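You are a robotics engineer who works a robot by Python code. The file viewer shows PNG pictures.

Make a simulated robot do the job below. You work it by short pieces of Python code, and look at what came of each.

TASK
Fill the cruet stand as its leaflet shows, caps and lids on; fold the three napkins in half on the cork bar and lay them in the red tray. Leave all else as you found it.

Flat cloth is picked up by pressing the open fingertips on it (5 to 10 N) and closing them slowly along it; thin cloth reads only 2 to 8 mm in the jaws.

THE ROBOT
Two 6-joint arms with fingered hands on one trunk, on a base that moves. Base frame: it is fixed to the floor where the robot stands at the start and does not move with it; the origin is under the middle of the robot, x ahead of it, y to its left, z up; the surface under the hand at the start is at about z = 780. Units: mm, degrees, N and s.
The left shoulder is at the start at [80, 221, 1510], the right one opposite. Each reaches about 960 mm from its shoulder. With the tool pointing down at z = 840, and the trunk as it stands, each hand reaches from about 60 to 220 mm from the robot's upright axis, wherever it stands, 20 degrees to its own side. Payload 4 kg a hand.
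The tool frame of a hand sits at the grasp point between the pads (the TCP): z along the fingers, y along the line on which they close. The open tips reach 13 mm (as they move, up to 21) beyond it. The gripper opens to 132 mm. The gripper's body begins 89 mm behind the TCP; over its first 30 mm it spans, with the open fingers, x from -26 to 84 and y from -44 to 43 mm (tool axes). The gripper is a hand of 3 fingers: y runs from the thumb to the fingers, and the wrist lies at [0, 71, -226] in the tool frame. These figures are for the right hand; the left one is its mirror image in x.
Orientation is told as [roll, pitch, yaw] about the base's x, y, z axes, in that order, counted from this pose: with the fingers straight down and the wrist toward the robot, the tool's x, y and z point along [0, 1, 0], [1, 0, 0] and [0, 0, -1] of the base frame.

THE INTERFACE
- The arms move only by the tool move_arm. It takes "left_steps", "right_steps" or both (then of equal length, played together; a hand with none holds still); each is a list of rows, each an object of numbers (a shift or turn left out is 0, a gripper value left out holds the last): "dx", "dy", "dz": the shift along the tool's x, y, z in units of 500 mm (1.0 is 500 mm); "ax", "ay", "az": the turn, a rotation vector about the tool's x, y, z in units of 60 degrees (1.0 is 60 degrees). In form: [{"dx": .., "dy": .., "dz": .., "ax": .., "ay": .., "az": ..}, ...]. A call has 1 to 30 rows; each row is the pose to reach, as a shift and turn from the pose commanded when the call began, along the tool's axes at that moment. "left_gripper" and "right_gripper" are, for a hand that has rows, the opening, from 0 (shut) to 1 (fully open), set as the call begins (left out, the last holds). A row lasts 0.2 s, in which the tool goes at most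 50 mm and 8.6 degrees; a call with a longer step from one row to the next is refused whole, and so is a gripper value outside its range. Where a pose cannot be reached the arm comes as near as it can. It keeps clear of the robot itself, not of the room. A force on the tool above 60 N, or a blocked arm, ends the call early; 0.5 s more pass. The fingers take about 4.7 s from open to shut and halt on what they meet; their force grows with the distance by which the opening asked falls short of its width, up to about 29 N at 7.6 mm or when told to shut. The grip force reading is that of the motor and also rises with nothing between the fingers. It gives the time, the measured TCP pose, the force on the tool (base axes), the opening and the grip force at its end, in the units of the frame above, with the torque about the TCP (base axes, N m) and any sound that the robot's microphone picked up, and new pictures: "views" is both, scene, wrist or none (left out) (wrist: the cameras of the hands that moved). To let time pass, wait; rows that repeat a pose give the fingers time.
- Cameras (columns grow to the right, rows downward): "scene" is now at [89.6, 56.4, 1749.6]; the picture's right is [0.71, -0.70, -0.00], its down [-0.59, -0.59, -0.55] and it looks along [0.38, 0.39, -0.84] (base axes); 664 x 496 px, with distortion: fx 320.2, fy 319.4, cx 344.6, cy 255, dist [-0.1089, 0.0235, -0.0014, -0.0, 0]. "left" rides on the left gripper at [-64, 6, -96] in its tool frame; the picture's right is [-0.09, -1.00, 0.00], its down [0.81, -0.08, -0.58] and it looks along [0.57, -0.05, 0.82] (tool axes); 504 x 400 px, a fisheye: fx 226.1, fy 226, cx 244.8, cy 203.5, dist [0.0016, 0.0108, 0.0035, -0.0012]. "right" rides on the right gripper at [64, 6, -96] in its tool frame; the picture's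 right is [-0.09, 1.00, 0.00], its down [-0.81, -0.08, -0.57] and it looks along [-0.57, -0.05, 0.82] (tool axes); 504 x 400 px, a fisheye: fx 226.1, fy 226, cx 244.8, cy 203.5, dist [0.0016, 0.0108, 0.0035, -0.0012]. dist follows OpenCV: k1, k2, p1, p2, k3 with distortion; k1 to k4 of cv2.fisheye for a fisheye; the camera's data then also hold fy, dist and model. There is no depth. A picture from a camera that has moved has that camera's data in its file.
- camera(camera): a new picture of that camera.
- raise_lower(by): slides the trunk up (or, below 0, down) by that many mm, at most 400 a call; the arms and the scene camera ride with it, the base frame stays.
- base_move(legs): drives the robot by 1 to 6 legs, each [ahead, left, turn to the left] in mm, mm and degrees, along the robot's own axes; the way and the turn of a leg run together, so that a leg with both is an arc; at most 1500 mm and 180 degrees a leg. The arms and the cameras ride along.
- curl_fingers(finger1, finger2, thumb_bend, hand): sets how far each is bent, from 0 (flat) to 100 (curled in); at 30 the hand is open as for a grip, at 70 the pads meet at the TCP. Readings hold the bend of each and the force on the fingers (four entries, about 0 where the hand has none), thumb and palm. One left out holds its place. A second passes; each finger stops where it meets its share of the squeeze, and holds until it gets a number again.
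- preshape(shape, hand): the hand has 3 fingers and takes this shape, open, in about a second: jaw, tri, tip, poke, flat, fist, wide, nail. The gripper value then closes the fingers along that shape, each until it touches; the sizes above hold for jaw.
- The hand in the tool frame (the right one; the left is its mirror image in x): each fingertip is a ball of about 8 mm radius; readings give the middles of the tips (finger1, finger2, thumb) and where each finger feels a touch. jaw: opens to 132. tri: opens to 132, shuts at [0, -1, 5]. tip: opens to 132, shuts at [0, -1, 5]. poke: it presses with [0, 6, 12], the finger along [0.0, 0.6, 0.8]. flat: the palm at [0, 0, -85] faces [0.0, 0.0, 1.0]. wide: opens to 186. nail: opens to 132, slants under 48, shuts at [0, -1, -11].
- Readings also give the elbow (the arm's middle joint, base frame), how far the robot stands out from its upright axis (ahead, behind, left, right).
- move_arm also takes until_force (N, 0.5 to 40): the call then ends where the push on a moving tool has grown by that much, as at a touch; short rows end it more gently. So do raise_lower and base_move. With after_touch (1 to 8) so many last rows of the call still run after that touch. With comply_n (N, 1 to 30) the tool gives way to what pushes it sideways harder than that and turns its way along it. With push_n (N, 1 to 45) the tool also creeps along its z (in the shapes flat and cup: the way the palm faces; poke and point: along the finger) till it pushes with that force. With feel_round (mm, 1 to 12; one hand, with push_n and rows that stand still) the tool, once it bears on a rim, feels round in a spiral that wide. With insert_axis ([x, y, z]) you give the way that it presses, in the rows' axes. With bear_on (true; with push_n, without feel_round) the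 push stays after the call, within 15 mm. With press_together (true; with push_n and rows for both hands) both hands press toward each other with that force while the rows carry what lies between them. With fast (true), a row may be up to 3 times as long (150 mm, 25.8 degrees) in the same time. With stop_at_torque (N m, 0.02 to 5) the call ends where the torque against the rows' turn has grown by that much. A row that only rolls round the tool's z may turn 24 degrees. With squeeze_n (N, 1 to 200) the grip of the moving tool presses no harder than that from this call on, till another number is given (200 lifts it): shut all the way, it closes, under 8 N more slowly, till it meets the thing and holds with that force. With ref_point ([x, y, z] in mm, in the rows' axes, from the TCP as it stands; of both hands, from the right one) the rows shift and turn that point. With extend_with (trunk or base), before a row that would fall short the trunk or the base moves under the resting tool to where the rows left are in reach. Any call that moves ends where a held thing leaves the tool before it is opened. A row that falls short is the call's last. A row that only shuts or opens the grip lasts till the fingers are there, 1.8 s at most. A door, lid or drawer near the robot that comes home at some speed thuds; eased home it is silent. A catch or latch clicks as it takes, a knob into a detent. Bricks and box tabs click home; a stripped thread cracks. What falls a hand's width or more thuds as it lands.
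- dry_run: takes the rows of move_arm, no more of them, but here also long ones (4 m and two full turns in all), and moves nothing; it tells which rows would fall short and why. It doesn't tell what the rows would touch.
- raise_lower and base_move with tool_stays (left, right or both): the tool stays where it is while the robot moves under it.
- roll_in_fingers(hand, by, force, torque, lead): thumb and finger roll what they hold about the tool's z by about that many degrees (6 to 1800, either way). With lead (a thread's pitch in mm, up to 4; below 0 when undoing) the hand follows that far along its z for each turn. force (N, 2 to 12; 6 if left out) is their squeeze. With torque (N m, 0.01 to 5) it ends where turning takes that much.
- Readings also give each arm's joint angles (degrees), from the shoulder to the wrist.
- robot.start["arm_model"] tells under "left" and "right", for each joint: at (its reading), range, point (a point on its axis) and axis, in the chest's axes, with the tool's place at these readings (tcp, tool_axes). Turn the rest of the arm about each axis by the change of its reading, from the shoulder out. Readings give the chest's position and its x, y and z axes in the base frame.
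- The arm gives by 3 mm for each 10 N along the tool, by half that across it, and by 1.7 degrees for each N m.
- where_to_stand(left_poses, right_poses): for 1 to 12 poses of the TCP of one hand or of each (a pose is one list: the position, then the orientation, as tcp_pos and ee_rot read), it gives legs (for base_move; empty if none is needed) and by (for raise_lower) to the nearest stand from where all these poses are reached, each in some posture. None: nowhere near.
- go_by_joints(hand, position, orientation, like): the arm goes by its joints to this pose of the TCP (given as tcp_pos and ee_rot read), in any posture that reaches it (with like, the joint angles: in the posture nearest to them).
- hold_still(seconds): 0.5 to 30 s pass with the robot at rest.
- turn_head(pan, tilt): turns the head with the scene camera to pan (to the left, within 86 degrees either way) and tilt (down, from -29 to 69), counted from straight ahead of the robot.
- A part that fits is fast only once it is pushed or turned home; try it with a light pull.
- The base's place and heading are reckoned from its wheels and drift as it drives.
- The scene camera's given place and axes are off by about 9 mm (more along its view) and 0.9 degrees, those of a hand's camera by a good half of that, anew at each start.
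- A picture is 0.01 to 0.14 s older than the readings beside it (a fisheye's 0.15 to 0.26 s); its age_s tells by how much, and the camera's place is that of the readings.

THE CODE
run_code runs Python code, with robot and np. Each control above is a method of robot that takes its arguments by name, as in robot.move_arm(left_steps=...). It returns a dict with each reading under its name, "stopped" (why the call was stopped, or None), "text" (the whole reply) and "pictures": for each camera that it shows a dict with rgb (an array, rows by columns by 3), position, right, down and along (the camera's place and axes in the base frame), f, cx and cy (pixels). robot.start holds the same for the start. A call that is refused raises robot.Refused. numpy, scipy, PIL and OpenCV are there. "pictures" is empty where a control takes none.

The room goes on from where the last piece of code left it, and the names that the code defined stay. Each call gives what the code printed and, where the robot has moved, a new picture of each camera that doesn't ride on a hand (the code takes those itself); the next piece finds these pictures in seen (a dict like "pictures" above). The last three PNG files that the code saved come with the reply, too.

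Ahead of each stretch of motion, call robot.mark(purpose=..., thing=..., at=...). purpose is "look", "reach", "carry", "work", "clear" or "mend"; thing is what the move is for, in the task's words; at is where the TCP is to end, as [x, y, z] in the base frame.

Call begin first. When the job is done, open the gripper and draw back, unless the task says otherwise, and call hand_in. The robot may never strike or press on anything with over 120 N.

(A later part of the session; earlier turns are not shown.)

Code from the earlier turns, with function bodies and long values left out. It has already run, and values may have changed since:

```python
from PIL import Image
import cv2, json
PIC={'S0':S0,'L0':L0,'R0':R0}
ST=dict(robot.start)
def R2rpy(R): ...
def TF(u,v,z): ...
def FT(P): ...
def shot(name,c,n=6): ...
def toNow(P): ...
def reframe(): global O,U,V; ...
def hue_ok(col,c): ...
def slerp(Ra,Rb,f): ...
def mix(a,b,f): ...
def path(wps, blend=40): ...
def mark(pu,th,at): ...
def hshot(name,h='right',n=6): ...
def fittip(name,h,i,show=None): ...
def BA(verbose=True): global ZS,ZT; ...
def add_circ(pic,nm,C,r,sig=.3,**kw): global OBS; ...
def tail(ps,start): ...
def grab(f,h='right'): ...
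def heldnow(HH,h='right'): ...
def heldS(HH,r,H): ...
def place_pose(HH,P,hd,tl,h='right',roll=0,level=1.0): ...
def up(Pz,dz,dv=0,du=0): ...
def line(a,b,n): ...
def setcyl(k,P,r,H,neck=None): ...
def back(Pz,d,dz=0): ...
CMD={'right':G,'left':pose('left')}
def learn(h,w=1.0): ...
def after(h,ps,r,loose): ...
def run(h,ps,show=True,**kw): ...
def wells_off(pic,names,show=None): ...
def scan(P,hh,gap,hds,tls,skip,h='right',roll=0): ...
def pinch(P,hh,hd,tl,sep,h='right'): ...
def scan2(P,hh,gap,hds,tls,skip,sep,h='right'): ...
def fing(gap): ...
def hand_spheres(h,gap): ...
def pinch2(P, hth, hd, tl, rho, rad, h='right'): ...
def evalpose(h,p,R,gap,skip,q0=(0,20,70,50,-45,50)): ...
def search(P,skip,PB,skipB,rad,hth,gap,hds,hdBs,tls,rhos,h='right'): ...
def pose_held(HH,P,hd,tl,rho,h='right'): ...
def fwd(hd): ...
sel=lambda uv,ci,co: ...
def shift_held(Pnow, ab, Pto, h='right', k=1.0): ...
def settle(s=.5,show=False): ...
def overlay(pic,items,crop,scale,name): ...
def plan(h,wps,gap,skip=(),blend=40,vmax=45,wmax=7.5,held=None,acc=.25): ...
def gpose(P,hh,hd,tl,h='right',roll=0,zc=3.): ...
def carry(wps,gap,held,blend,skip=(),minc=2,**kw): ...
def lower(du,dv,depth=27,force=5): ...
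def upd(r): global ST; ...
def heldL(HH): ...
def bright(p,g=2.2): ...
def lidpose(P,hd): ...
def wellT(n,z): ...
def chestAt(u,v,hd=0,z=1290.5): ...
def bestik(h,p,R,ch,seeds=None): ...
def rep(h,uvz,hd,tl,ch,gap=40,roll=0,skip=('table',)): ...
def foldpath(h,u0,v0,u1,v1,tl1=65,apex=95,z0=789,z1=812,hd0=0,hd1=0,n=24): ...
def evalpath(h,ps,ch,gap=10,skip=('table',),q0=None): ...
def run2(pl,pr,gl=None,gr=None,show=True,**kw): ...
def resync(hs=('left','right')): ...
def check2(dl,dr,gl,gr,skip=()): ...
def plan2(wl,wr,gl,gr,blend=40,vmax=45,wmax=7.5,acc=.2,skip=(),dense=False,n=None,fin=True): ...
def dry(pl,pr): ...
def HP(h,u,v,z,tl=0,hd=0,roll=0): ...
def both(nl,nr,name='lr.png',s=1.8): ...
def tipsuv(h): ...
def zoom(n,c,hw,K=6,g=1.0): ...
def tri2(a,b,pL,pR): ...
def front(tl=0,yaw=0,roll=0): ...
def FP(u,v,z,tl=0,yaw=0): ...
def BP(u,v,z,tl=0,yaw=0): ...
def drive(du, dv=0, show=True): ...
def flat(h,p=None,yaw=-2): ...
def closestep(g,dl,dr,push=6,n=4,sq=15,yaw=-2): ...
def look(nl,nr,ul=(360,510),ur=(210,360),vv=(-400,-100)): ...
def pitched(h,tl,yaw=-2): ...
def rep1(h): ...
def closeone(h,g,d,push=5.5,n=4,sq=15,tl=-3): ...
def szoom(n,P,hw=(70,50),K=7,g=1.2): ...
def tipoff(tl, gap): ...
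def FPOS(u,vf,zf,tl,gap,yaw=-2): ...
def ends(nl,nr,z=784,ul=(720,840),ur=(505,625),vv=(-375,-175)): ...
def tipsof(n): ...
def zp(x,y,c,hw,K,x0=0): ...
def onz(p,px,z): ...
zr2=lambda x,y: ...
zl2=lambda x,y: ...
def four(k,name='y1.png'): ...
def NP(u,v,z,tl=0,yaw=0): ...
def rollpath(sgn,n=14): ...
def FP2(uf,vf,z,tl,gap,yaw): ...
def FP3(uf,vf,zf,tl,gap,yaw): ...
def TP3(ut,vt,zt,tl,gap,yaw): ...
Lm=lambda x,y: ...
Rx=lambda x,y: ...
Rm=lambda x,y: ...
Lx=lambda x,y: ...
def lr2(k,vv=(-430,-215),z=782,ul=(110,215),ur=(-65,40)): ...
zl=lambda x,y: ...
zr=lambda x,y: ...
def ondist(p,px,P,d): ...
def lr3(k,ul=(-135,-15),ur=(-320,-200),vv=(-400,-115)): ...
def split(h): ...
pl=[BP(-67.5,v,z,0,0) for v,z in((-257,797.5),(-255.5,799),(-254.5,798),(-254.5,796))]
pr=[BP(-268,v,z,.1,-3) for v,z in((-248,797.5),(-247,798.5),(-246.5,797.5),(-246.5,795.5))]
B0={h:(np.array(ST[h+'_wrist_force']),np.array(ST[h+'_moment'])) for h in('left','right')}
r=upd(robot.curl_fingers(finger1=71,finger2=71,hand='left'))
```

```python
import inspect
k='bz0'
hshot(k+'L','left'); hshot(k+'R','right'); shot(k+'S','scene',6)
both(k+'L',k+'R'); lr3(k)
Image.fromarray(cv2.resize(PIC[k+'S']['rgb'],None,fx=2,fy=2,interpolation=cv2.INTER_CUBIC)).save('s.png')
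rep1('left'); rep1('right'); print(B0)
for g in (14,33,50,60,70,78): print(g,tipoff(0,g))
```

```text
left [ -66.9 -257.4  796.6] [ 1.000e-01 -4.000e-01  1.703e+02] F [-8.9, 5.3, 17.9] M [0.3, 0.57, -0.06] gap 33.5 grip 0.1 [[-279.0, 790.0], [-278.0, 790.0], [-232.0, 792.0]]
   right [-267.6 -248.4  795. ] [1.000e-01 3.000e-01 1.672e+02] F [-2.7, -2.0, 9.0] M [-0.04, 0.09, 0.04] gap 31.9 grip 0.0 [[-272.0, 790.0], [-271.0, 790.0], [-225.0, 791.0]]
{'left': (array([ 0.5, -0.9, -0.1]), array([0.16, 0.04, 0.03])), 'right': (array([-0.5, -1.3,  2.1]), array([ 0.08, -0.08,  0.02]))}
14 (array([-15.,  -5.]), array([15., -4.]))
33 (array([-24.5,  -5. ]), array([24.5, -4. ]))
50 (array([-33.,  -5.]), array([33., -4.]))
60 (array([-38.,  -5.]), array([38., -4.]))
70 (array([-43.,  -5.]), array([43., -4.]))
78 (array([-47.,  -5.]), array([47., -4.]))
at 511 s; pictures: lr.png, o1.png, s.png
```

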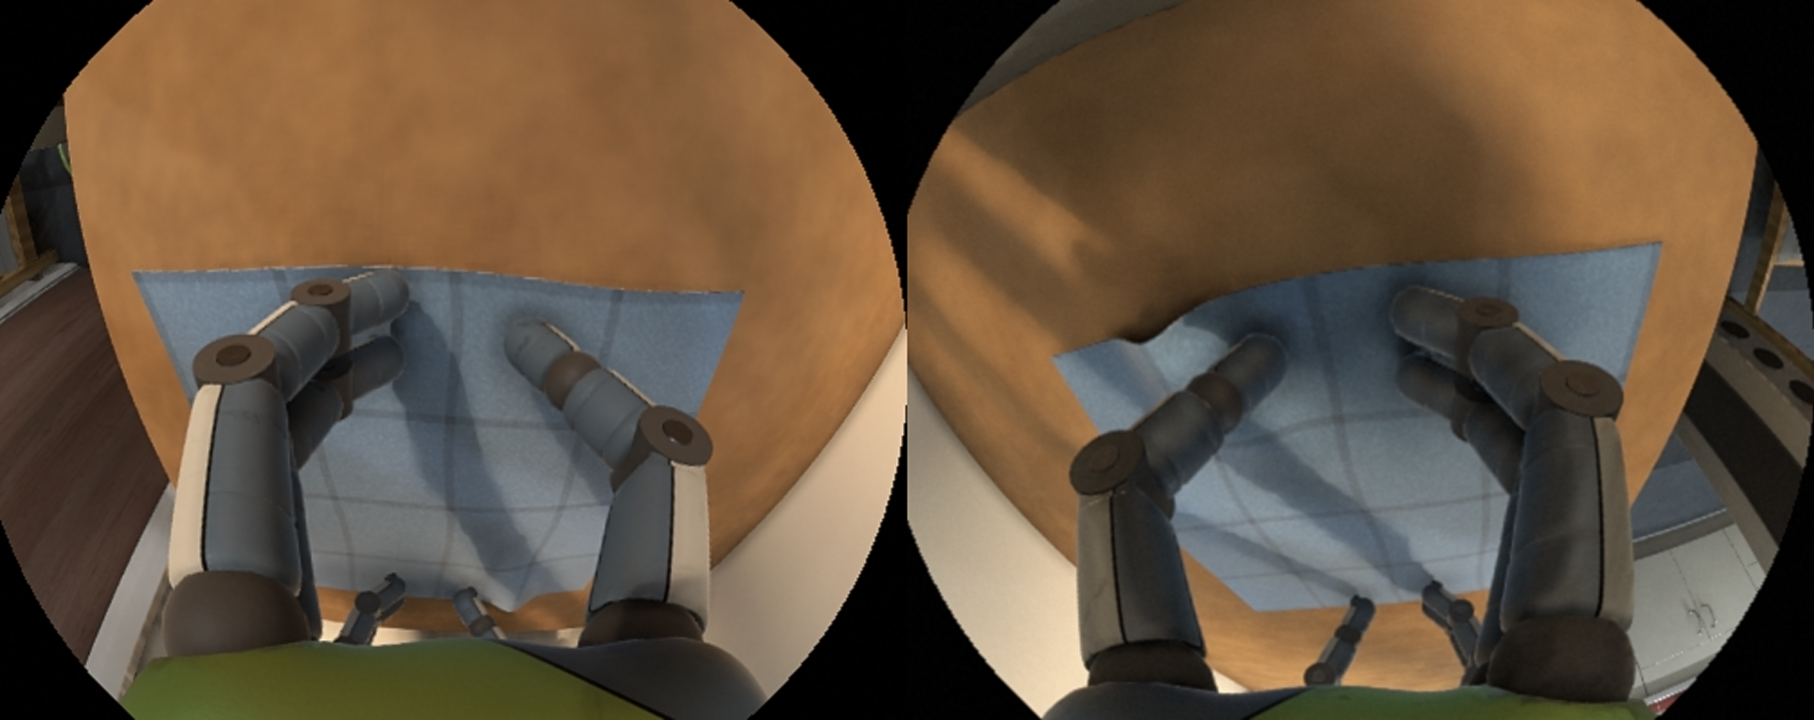

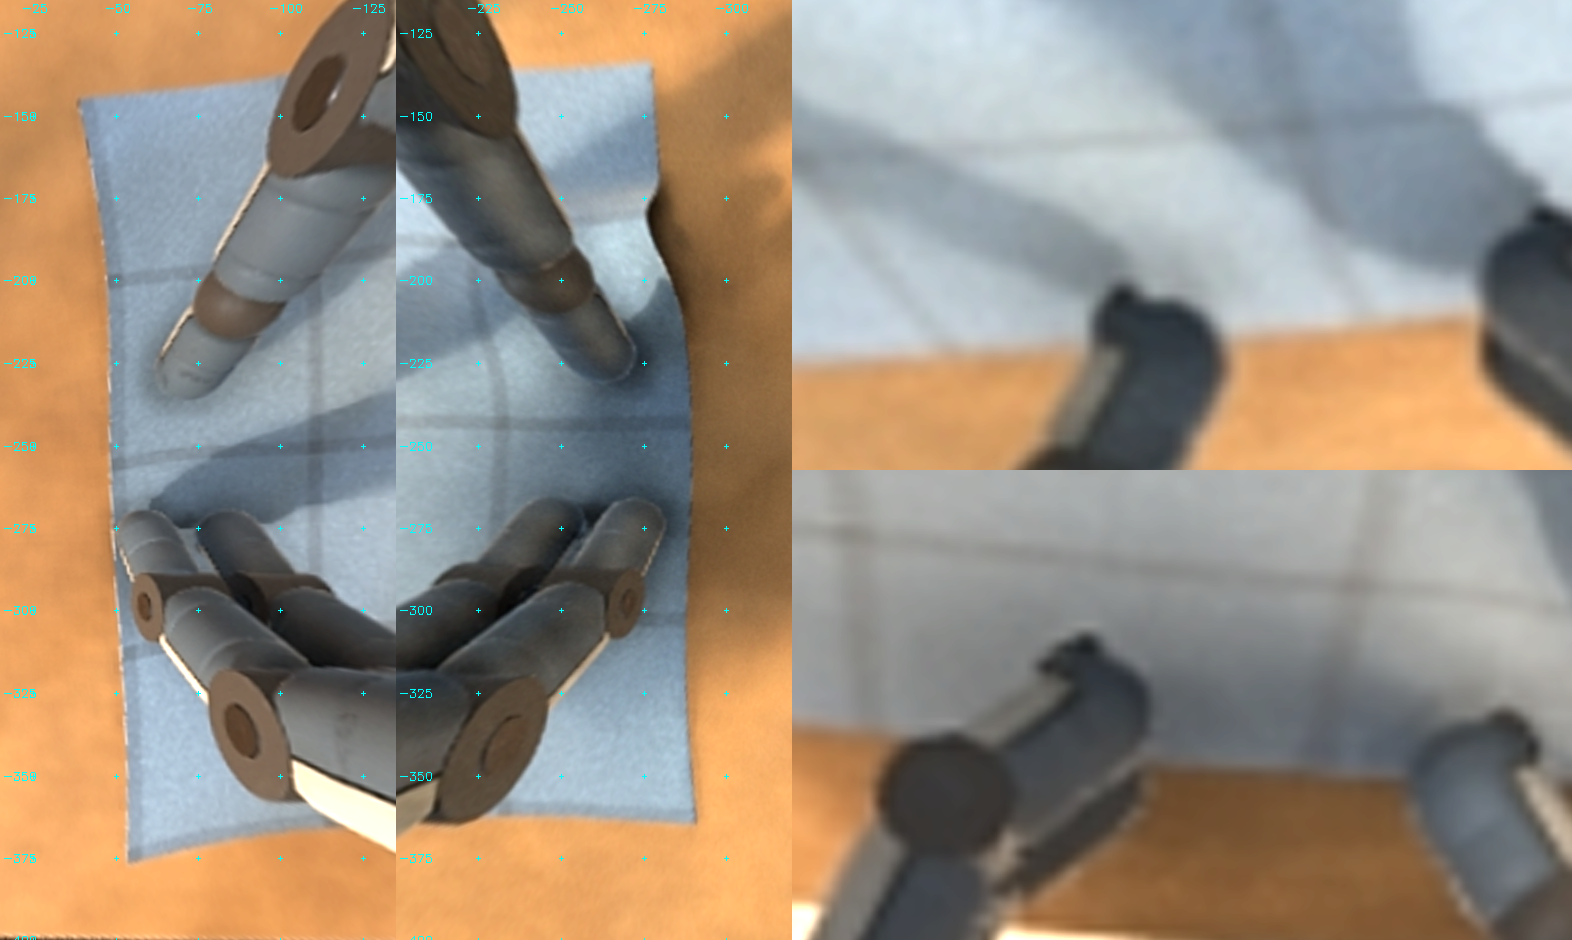

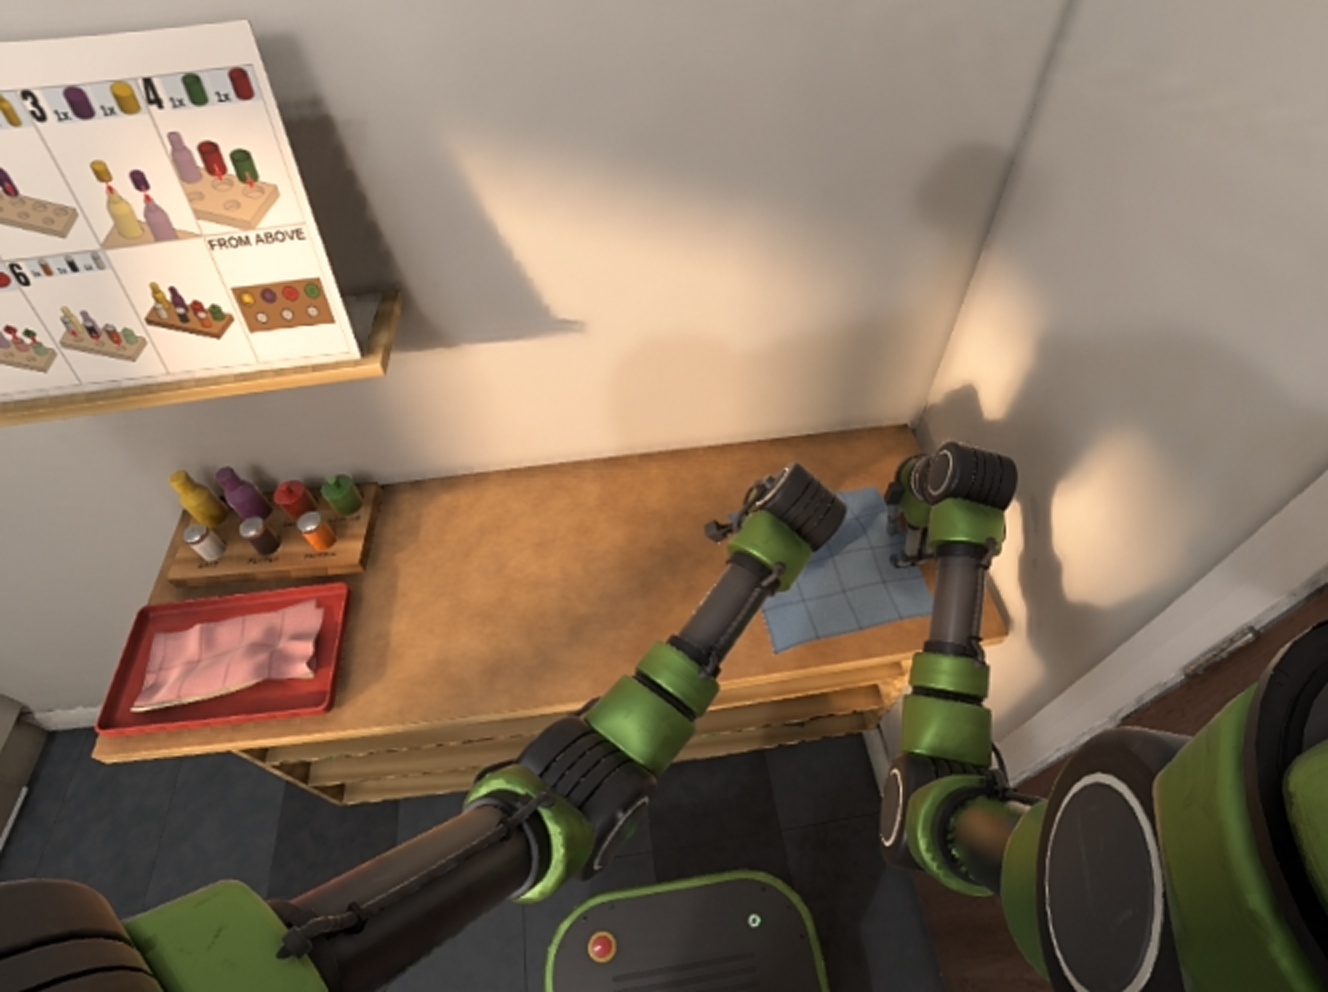

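```python
resync()
G=66
L1=FP3(-68,-280,790.8,0,G,0); R1=FP3(-268,-270,790.8,0,G,-3)
print(FT(L1[0]),FT(R1[0]))
mark('mend','blue napkin',L1[0])
def lerp(a,b,s): 
    from scipy.spatial.transform import Rotation as Ro
    d=Ro.from_matrix(a[1].T@b[1]).as_rotvec()
    return (a[0]+(b[0]-a[0])*s, a[1]@Ro.from_rotvec(d*s).as_matrix())
ss=[0,0.05,0.25,0.5,0.75,0.95,1,1,1]; zz=[5,8,9,9,9,8,6,4,3]
pl=[up(lerp(CMD['left'],L1,s),z) for s,z in zip(ss,zz)]; pr=[up(lerp(CMD['right'],R1,s),z) for s,z in zip(ss,zz)]
check2([CMD['left']]+pl,[CMD['right']]+pr,G,G)
```

```text
[ -68.  -239.   795.8] [-270.1 -229.1  795.8]
left 5 rows; ik err 0.0 clear [('table', 4), ('wall', 173), ('side', 253), ('trN', 357)] q end [-45.0, 34.0, 67.0, -29.0, -72.0, -132.0] min|j6| 72.0 margin 39 max dq 1.7
right 5 rows; ik err 0.0 clear [('table', 3), ('side', 15), ('wall', 163), ('shelf', 584)] q end [21.0, 14.0, 97.0, 13.0, -73.0, 161.0] min|j6| 73.0 margin 10 max dq 1.6
 arm gap 83.7
at 511 s; pictures: none, as the robot has not moved
```

```python
r=run2(pl,pr,gl=G,gr=G,squeeze_n=7)
for h in('left','right'):
    rep1(h); B0[h]=(np.array(ST[h+'_wrist_force']),np.array(ST[h+'_moment']))
k='bz1'; hshot(k+'L','left'); hshot(k+'R','right'); both(k+'L',k+'R'); lr3(k)
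```

```text
t=513.8 stopped=None
 left: uvz [ -68.1 -236.4  794.9] rot [0.2, 0.2, 170.5] F [-1.6, 0.2, 8.2] M [0.28, 0.41, 0.0] gap 67.1 grip 0.0 tips [[-11.6, 42.7, 5.2], [11.5, 42.3, 4.7], [0.3, -42.9, 5.2]] ff [0.1, 0.0, 0.0, 0.0, 0.1, 0.0] q [-44.6, 33.4, 0.0, 66.7, -29.0, -71.8, -132.0]
 right: uvz [-270.3 -228.2  795.1] rot [-0.1, 0.2, 167.2] F [-0.1, -0.9, 2.8] M [0.01, 0.1, 0.04] gap 66.4 grip 0.0 tips [[11.7, 41.3, 5.1], [-11.7, 40.4, 5.0], [-0.1, -41.8, 3.5]] ff [0.0, 0.1, 0.0, 0.1, 0.0, 0.0] q [21.3, 13.3, 0.0, 97.7, 12.9, -72.8, 161.3] 
 ["left joints allow a turn about the tool's z of: [30.0, -70.0]", "right joints allow a turn about the tool's z of: [10.0, -80.0]"]
 cmd left [ -68.1 -237.7  796.9] [1.000e-01 1.000e-01 1.704e+02]
 cmd right [-270.3 -228.7  797. ] [-1.000e-01  1.000e-01  1.673e+02]
   left [ -68.1 -236.4  794.9] [  0.2   0.2 170.5] F [-1.6, 0.2, 8.2] M [0.28, 0.41, 0.0] gap 67.1 grip 0.0 [[-279.0, 790.0], [-279.0, 790.0], [-194.0, 790.0]]
   right [-270.3 -228.2  795.1] [-1.000e-01  2.000e-01  1.672e+02] F [-0.1, -0.9, 2.8] M [0.01, 0.1, 0.04] gap 66.4 grip 0.0 [[-270.0, 790.0], [-268.0, 790.0], [-186.0, 792.0]]
at 514 s; pictures: scene, lr.png, o1.png
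```

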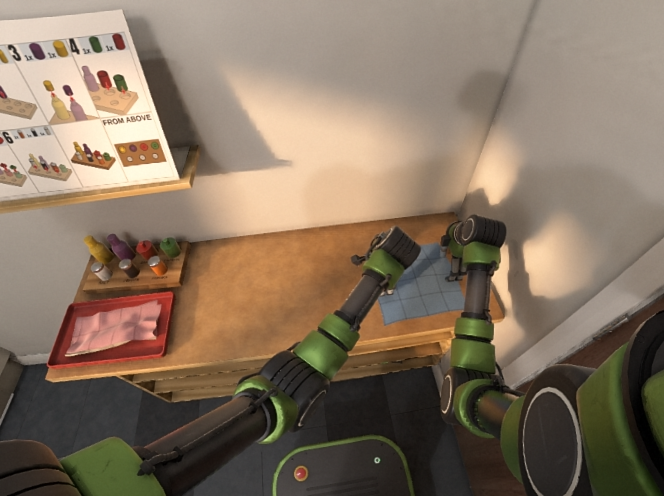

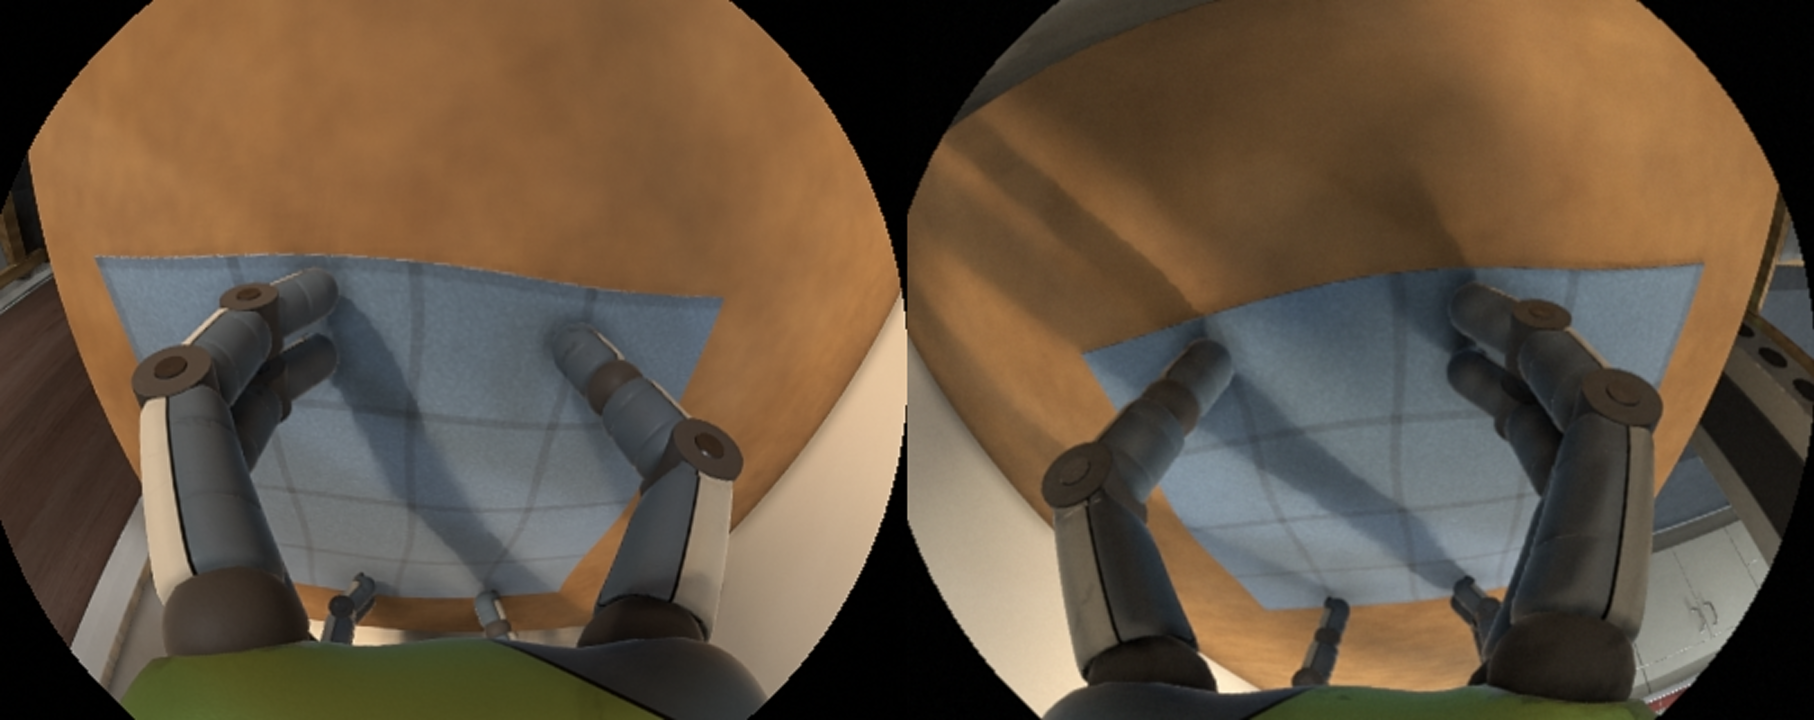

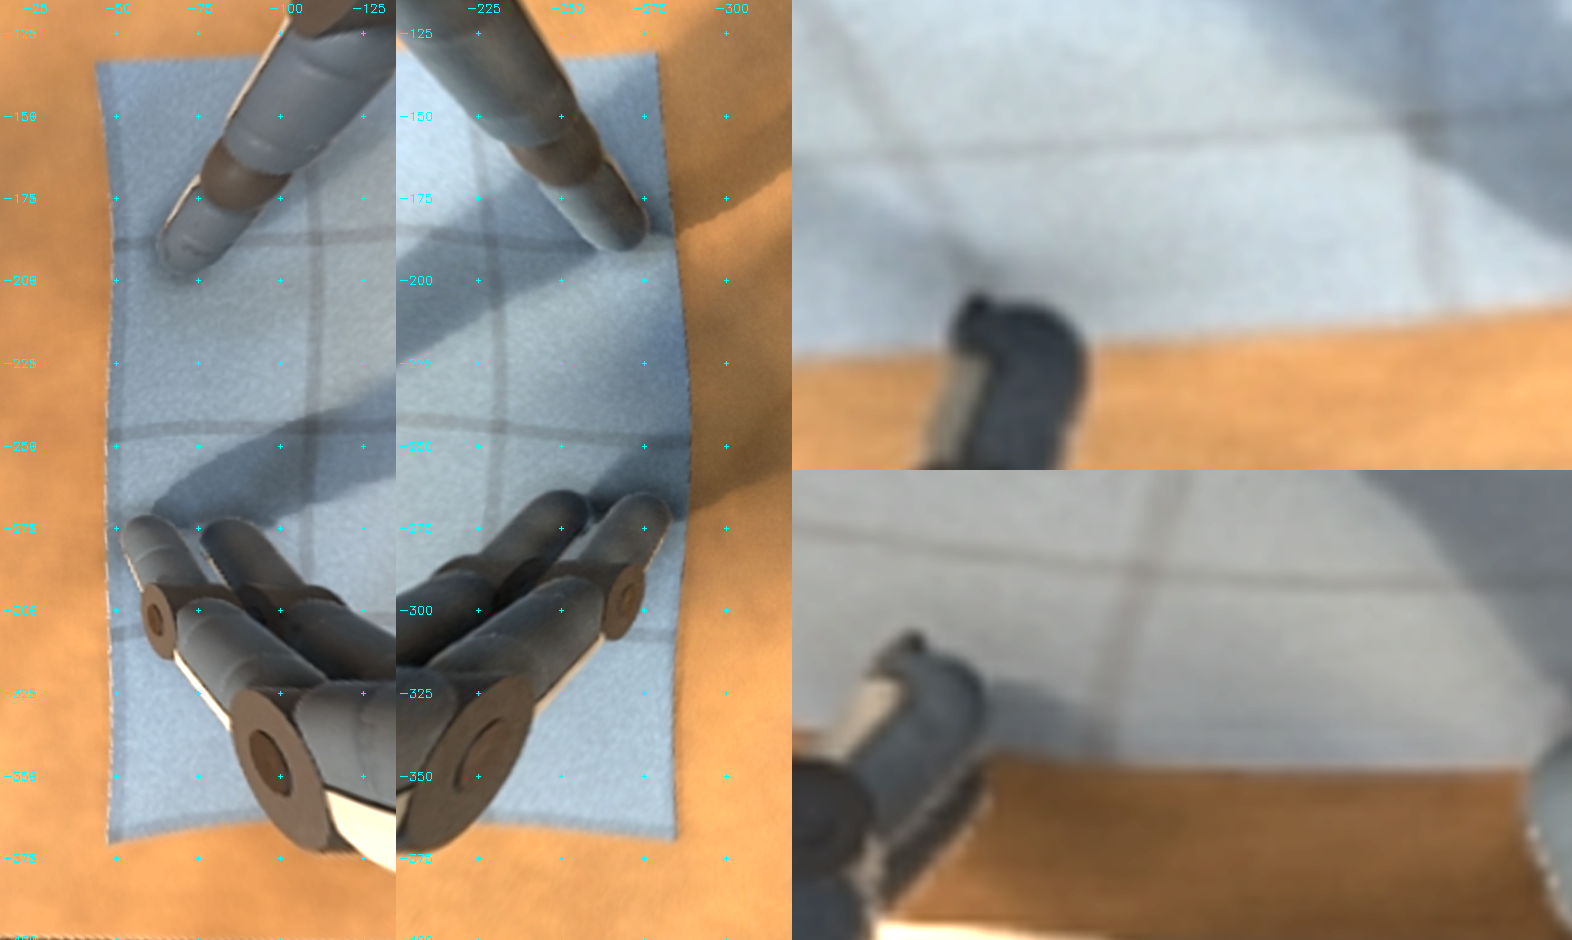

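```python
B0={'left': (np.array([ 0.5, -0.9, -0.1]), np.array([0.16, 0.04, 0.03])), 'right': (np.array([-0.5, -1.3,  2.1]), np.array([ 0.08, -0.08,  0.02]))}
split('left'); split('right')
mark('work','blue napkin',TF(-68,-228,795))
r=run2([CMD['left']]*4,[CMD['right']]*4,push_n=9,squeeze_n=7,show=False)
print(r['stopped'])
for h in('left','right'): rep1(h); split(h); print(FT(CMD[h][0]),R2rpy(CMD[h][1]).round(1))
```

```text
left Fz 8.3 load centre v -42.6 half span 46.55
right Fz 0.7 load centre v -242.7 half span 46.2
None
   left [ -68.1 -236.9  795.2] [2.000e-01 1.000e-01 1.705e+02] F [-1.9, 0.0, 8.6] M [0.26, 0.48, 0.01] gap 66.4 grip 0.0 [[-278.0, 790.0], [-278.0, 791.0], [-194.0, 790.0]]
left Fz 8.7 load centre v -47.7 half span 46.2
[ -68.1 -236.9  795.2] [1.000e-01 1.000e-01 1.704e+02]
   right [-270.3 -227.9  794.5] [-1.000e-01  0.000e+00  1.673e+02] F [-1.7, -0.7, 9.8] M [0.06, 0.31, 0.06] gap 66.6 grip 0.1 [[-271.0, 790.0], [-269.0, 790.0], [-186.0, 791.0]]
right Fz 7.7 load centre v -47.1 half span 46.3
[-270.3 -227.9  794.5] [-1.000e-01  1.000e-01  1.673e+02]
at 515 s; pictures: scene
```

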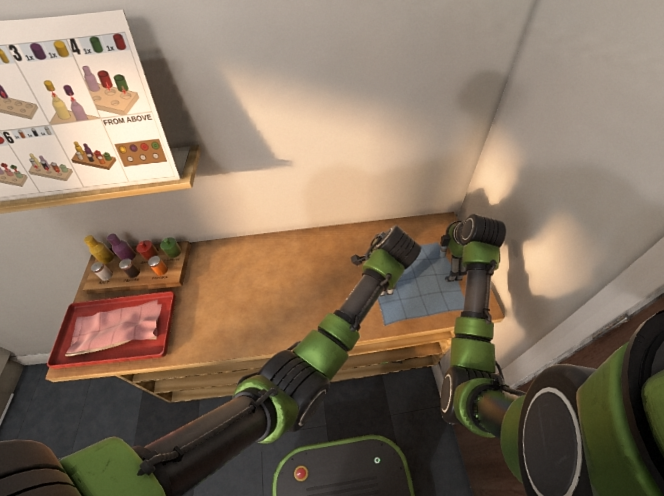

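```python
a=pitched('left',-0.7,0); b=pitched('right',-0.7,-3)
r=run2([a]*4,[b]*4,push_n=9,squeeze_n=7,show=False)
print(r['stopped'])
for h in('left','right'): rep1(h); split(h); print(FT(CMD[h][0]),R2rpy(CMD[h][1]).round(1))
```

```text
None
   left [ -68.2 -236.1  795.3] [ 1.000e-01 -1.000e-01  1.705e+02] F [-1.0, -0.6, 8.9] M [0.34, 0.25, 0.0] gap 66.1 grip 0.1 [[-278.0, 790.0], [-277.0, 791.0], [-194.0, 790.0]]
left Fz 9.0 load centre v -24.0 half span 46.05
[ -68.2 -236.1  795.3] [ 1.000e-01 -1.000e-01  1.705e+02]
   right [-270.3 -227.4  794.7] [  0.   -0.4 167.5] F [-1.9, -0.6, 8.2] M [0.0, 0.04, -0.14] gap 66.1 grip 0.0 [[-270.0, 790.0], [-268.0, 790.0], [-186.0, 791.0]]
right Fz 6.1 load centre v -13.7 half span 46.05
[-270.3 -227.4  794.7] [  0.   -0.7 167.3]
at 516 s; pictures: scene
```

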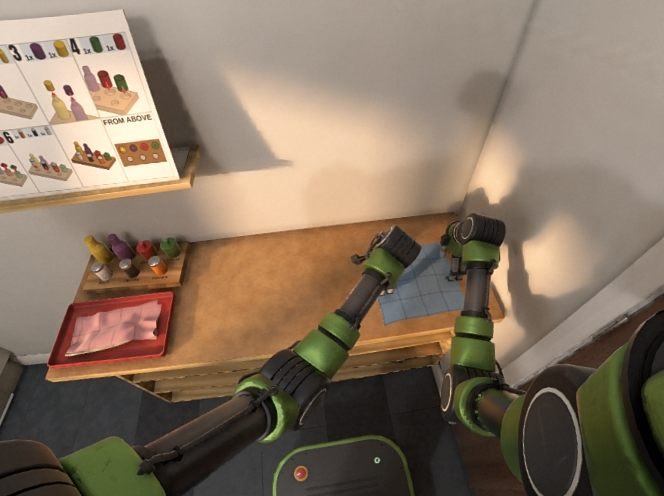

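```python
a=pitched('left',-0.5,0); b=pitched('right',-0.8,-3)
dv=[3,6,8,8,8]
r=run2([up(a,0,d) for d in dv],[up(b,0,d) for d in dv],gl=50,gr=50,push_n=9,squeeze_n=7,show=False)
print(r['stopped'])
for h in('left','right'): rep1(h); split(h); print(FT(CMD[h][0]),R2rpy(CMD[h][1]).round(1))
k='bz2'; hshot(k+'L','left'); hshot(k+'R','right'); both(k+'L',k+'R'); lr3(k)
```

```text
None
   left [ -68.4 -227.6  794.4] [  0.   -0.6 170. ] F [-0.7, -0.2, 9.5] M [0.27, 0.0, 0.08] gap 46.9 grip 1.9 [[-266.0, 789.0], [-254.0, 791.0], [-198.0, 791.0]]
left Fz 9.6 load centre v 4.0 half span 36.45
[ -68.4 -227.6  794.4] [  0.   -0.5 170.3]
   right [-270.4 -218.1  794.5] [  0.   -0.4 167.4] F [2.2, -1.0, 7.6] M [-0.07, -0.22, -0.03] gap 44.2 grip 2.4 [[-250.0, 790.0], [-243.0, 789.0], [-188.0, 792.0]]
right Fz 5.5 load centre v 23.1 half span 35.1
[-270.4 -218.1  794.5] [  0.   -0.8 167.3]
at 518 s; pictures: scene, lr.png, o1.png
```

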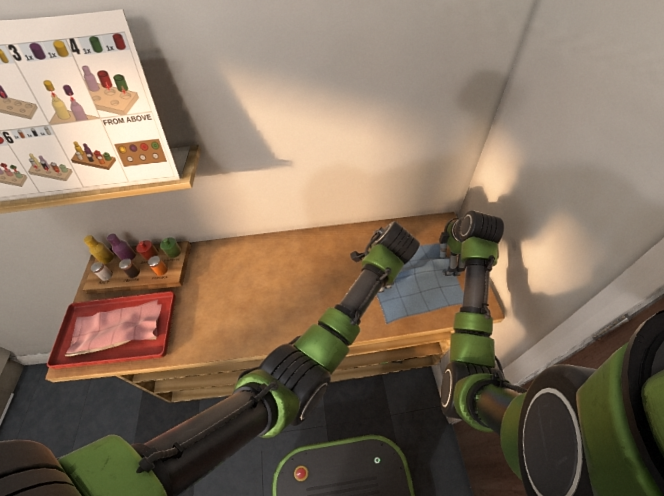

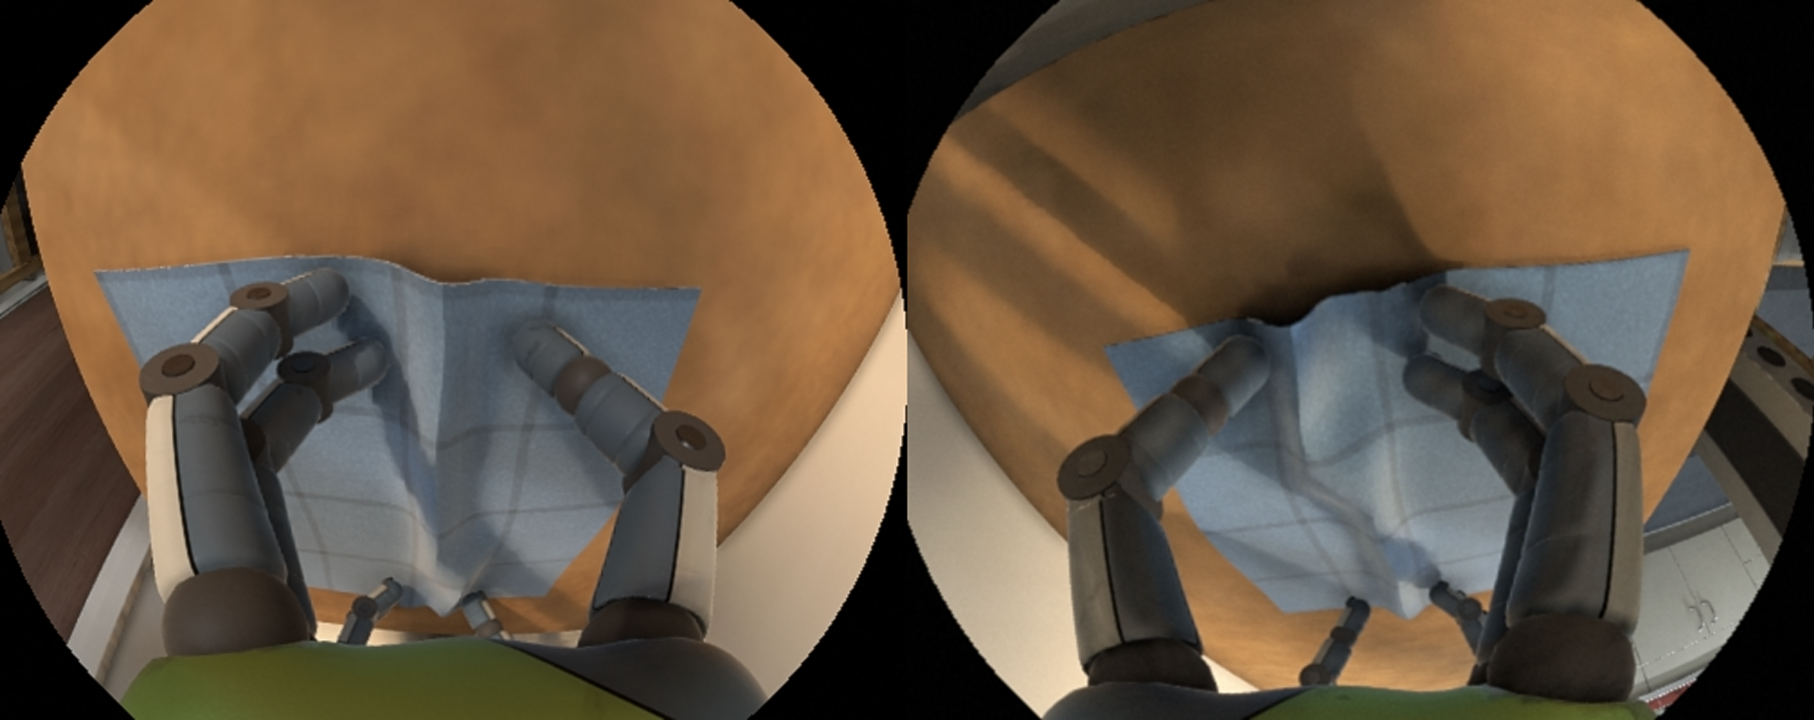

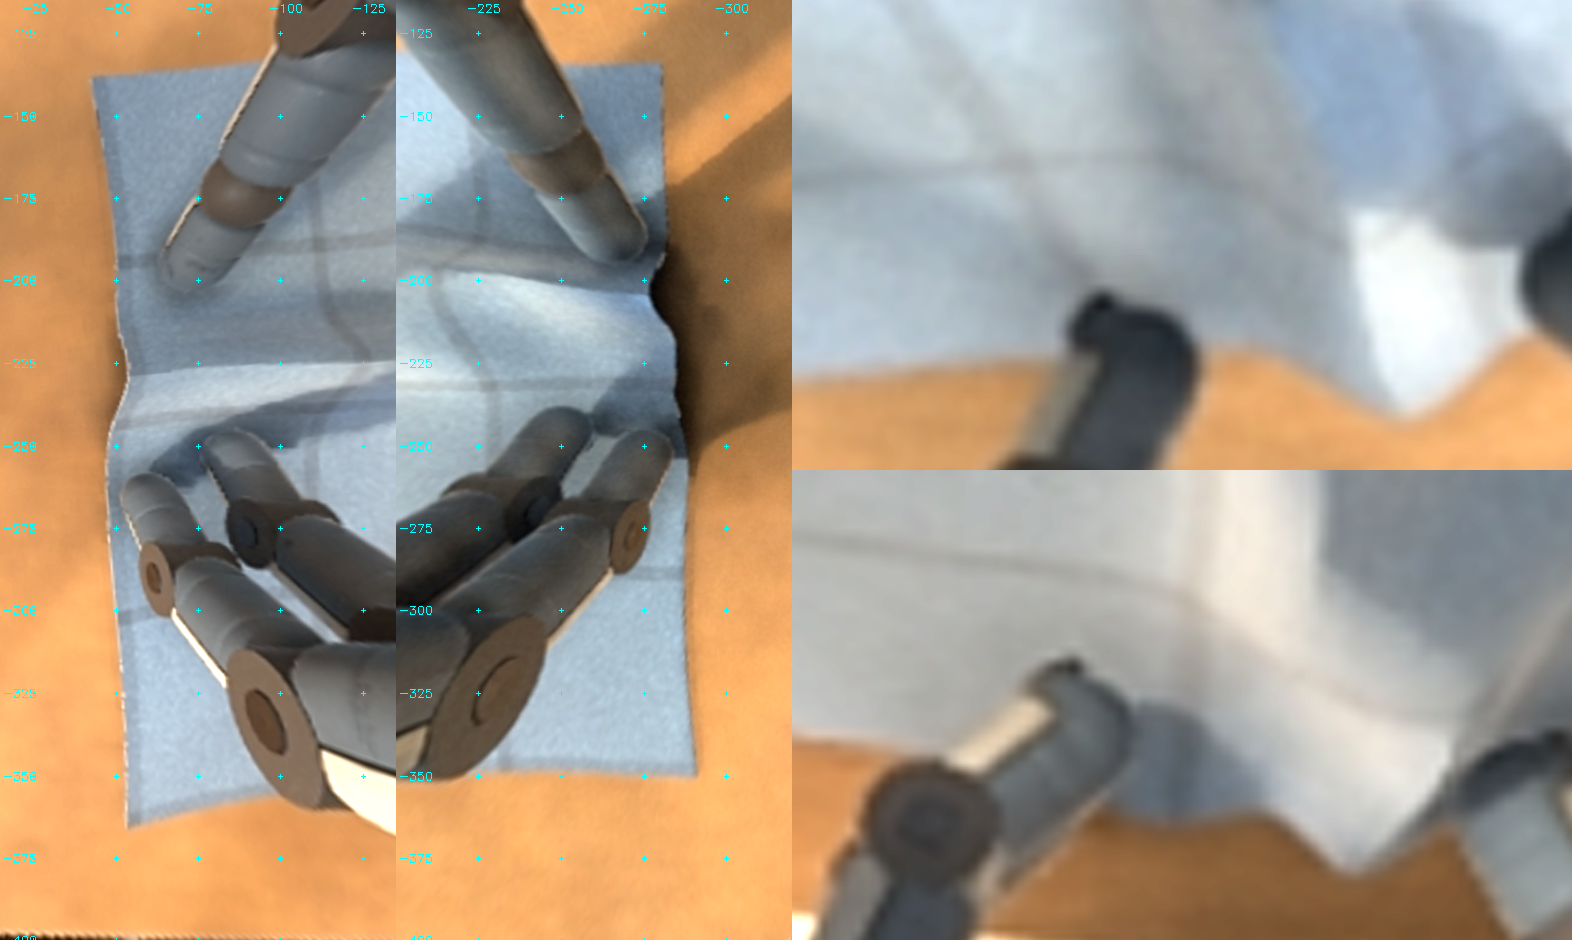

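```python
k='bz2'
Image.fromarray(np.hstack([zoom(k+'R',(250,200),(55,70),7,1.8),zoom(k+'L',(238,310),(38.5,49),10,1.5)])).save('y1.png')
Image.fromarray(np.hstack([zoom(k+'L',(235,200),(55,70),7,1.8),zoom(k+'R',(265,310),(38.5,49),10,1.5)])).save('y2.png')
```

```text
at 518 s; pictures: y1.png, y2.png
```

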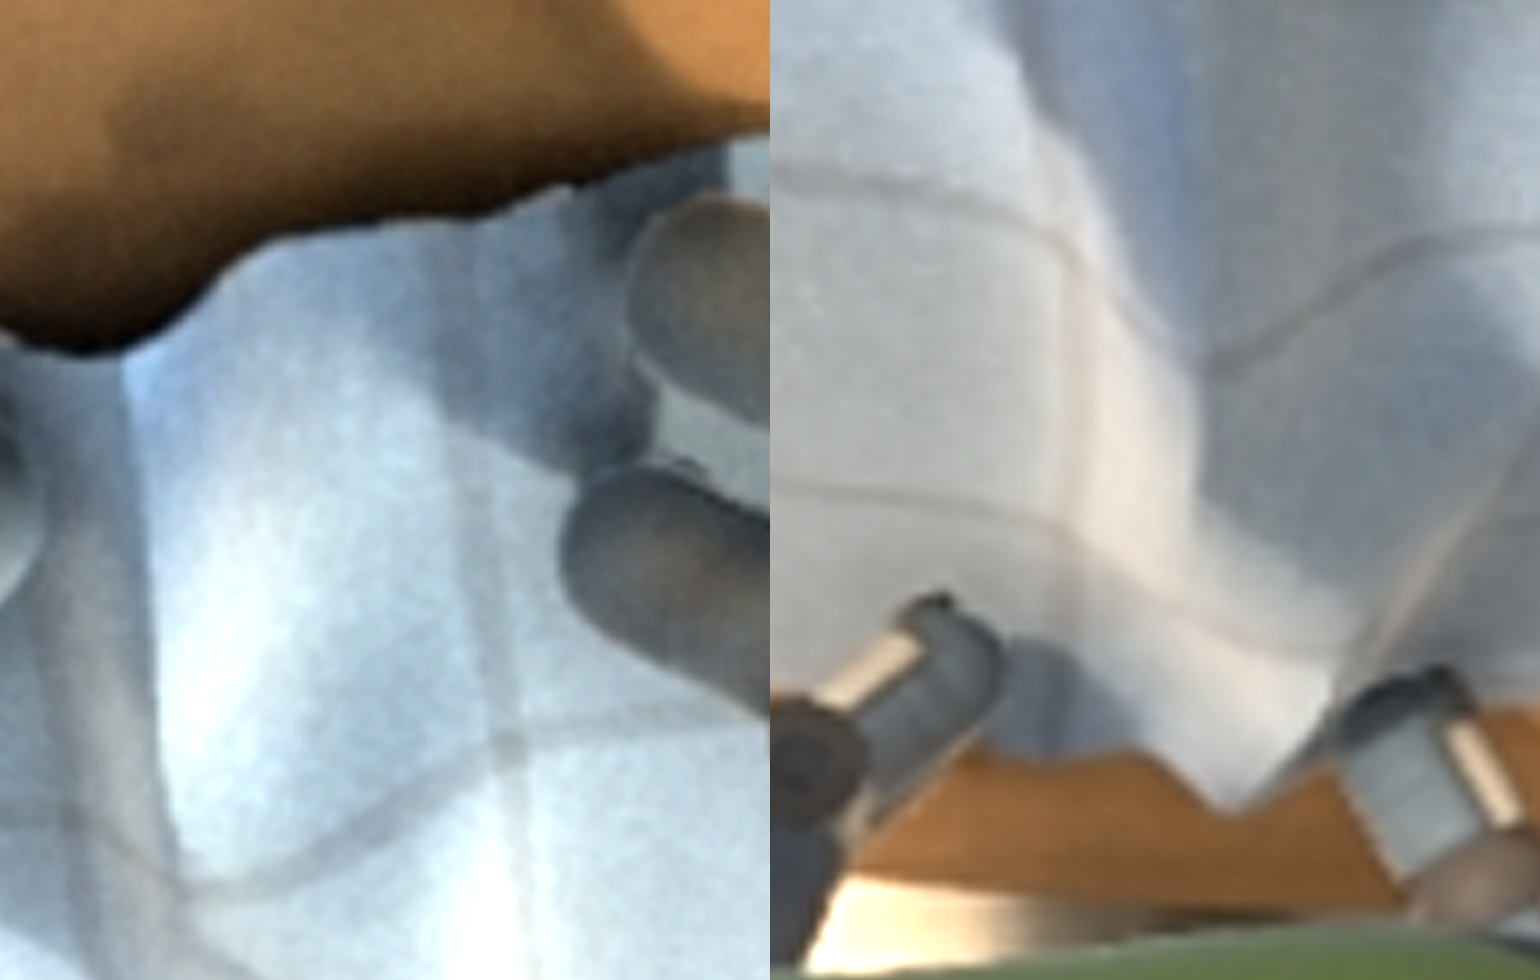

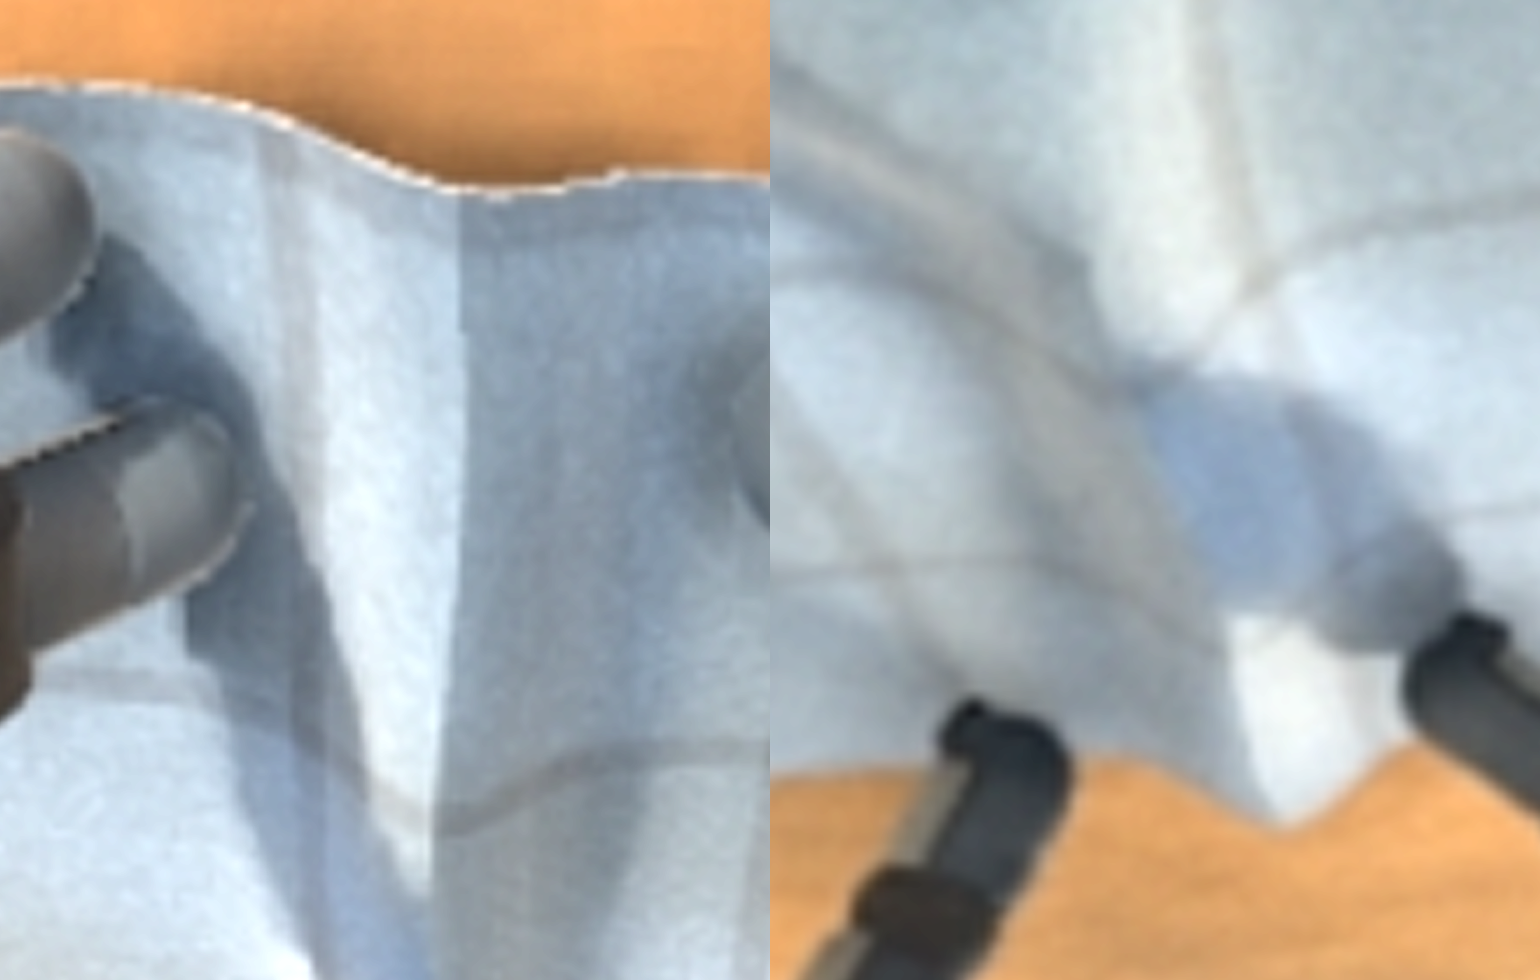

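```python
mark('mend','blue napkin',TF(-68,-238,795))
a=pitched('left',-0.4,0); b=pitched('right',-0.4,-3)
r=run2([up(a,0,-d) for d in [3,6,9,10.5,10.5]],[up(b,0,-d) for d in [3,6.5,10,12,12]],gl=70,gr=70,push_n=8,squeeze_n=7,show=False)
print(r['stopped'])
for h in('left','right'): rep1(h); split(h); print(FT(CMD[h][0]),R2rpy(CMD[h][1]).round(1))
k='bz3'; hshot(k+'L','left'); hshot(k+'R','right'); both(k+'L',k+'R'); lr3(k)
```

```text
None
   left [ -69.  -238.2  794.4] [ 1.0e-01 -4.0e-01  1.7e+02] F [0.9, -0.8, 8.5] M [0.24, 0.3, 0.03] gap 66.1 grip 4.9 [[-278.0, 790.0], [-283.0, 789.0], [-196.0, 791.0]]
left Fz 8.6 load centre v -32.0 half span 46.05
[ -69.  -238.2  794.4] [  0.   -0.4 170.3]
   right [-270.6 -231.1  794.4] [  0.   -0.2 167.4] F [0.5, -0.2, 6.7] M [0.05, -0.03, 0.02] gap 65.9 grip 4.9 [[-273.0, 790.0], [-272.0, 791.0], [-189.0, 790.0]]
right Fz 4.6 load centre v -12.0 half span 45.95
[-270.6 -231.1  794.4] [  0.   -0.4 167.3]
at 520 s; pictures: scene, lr.png, o1.png
```

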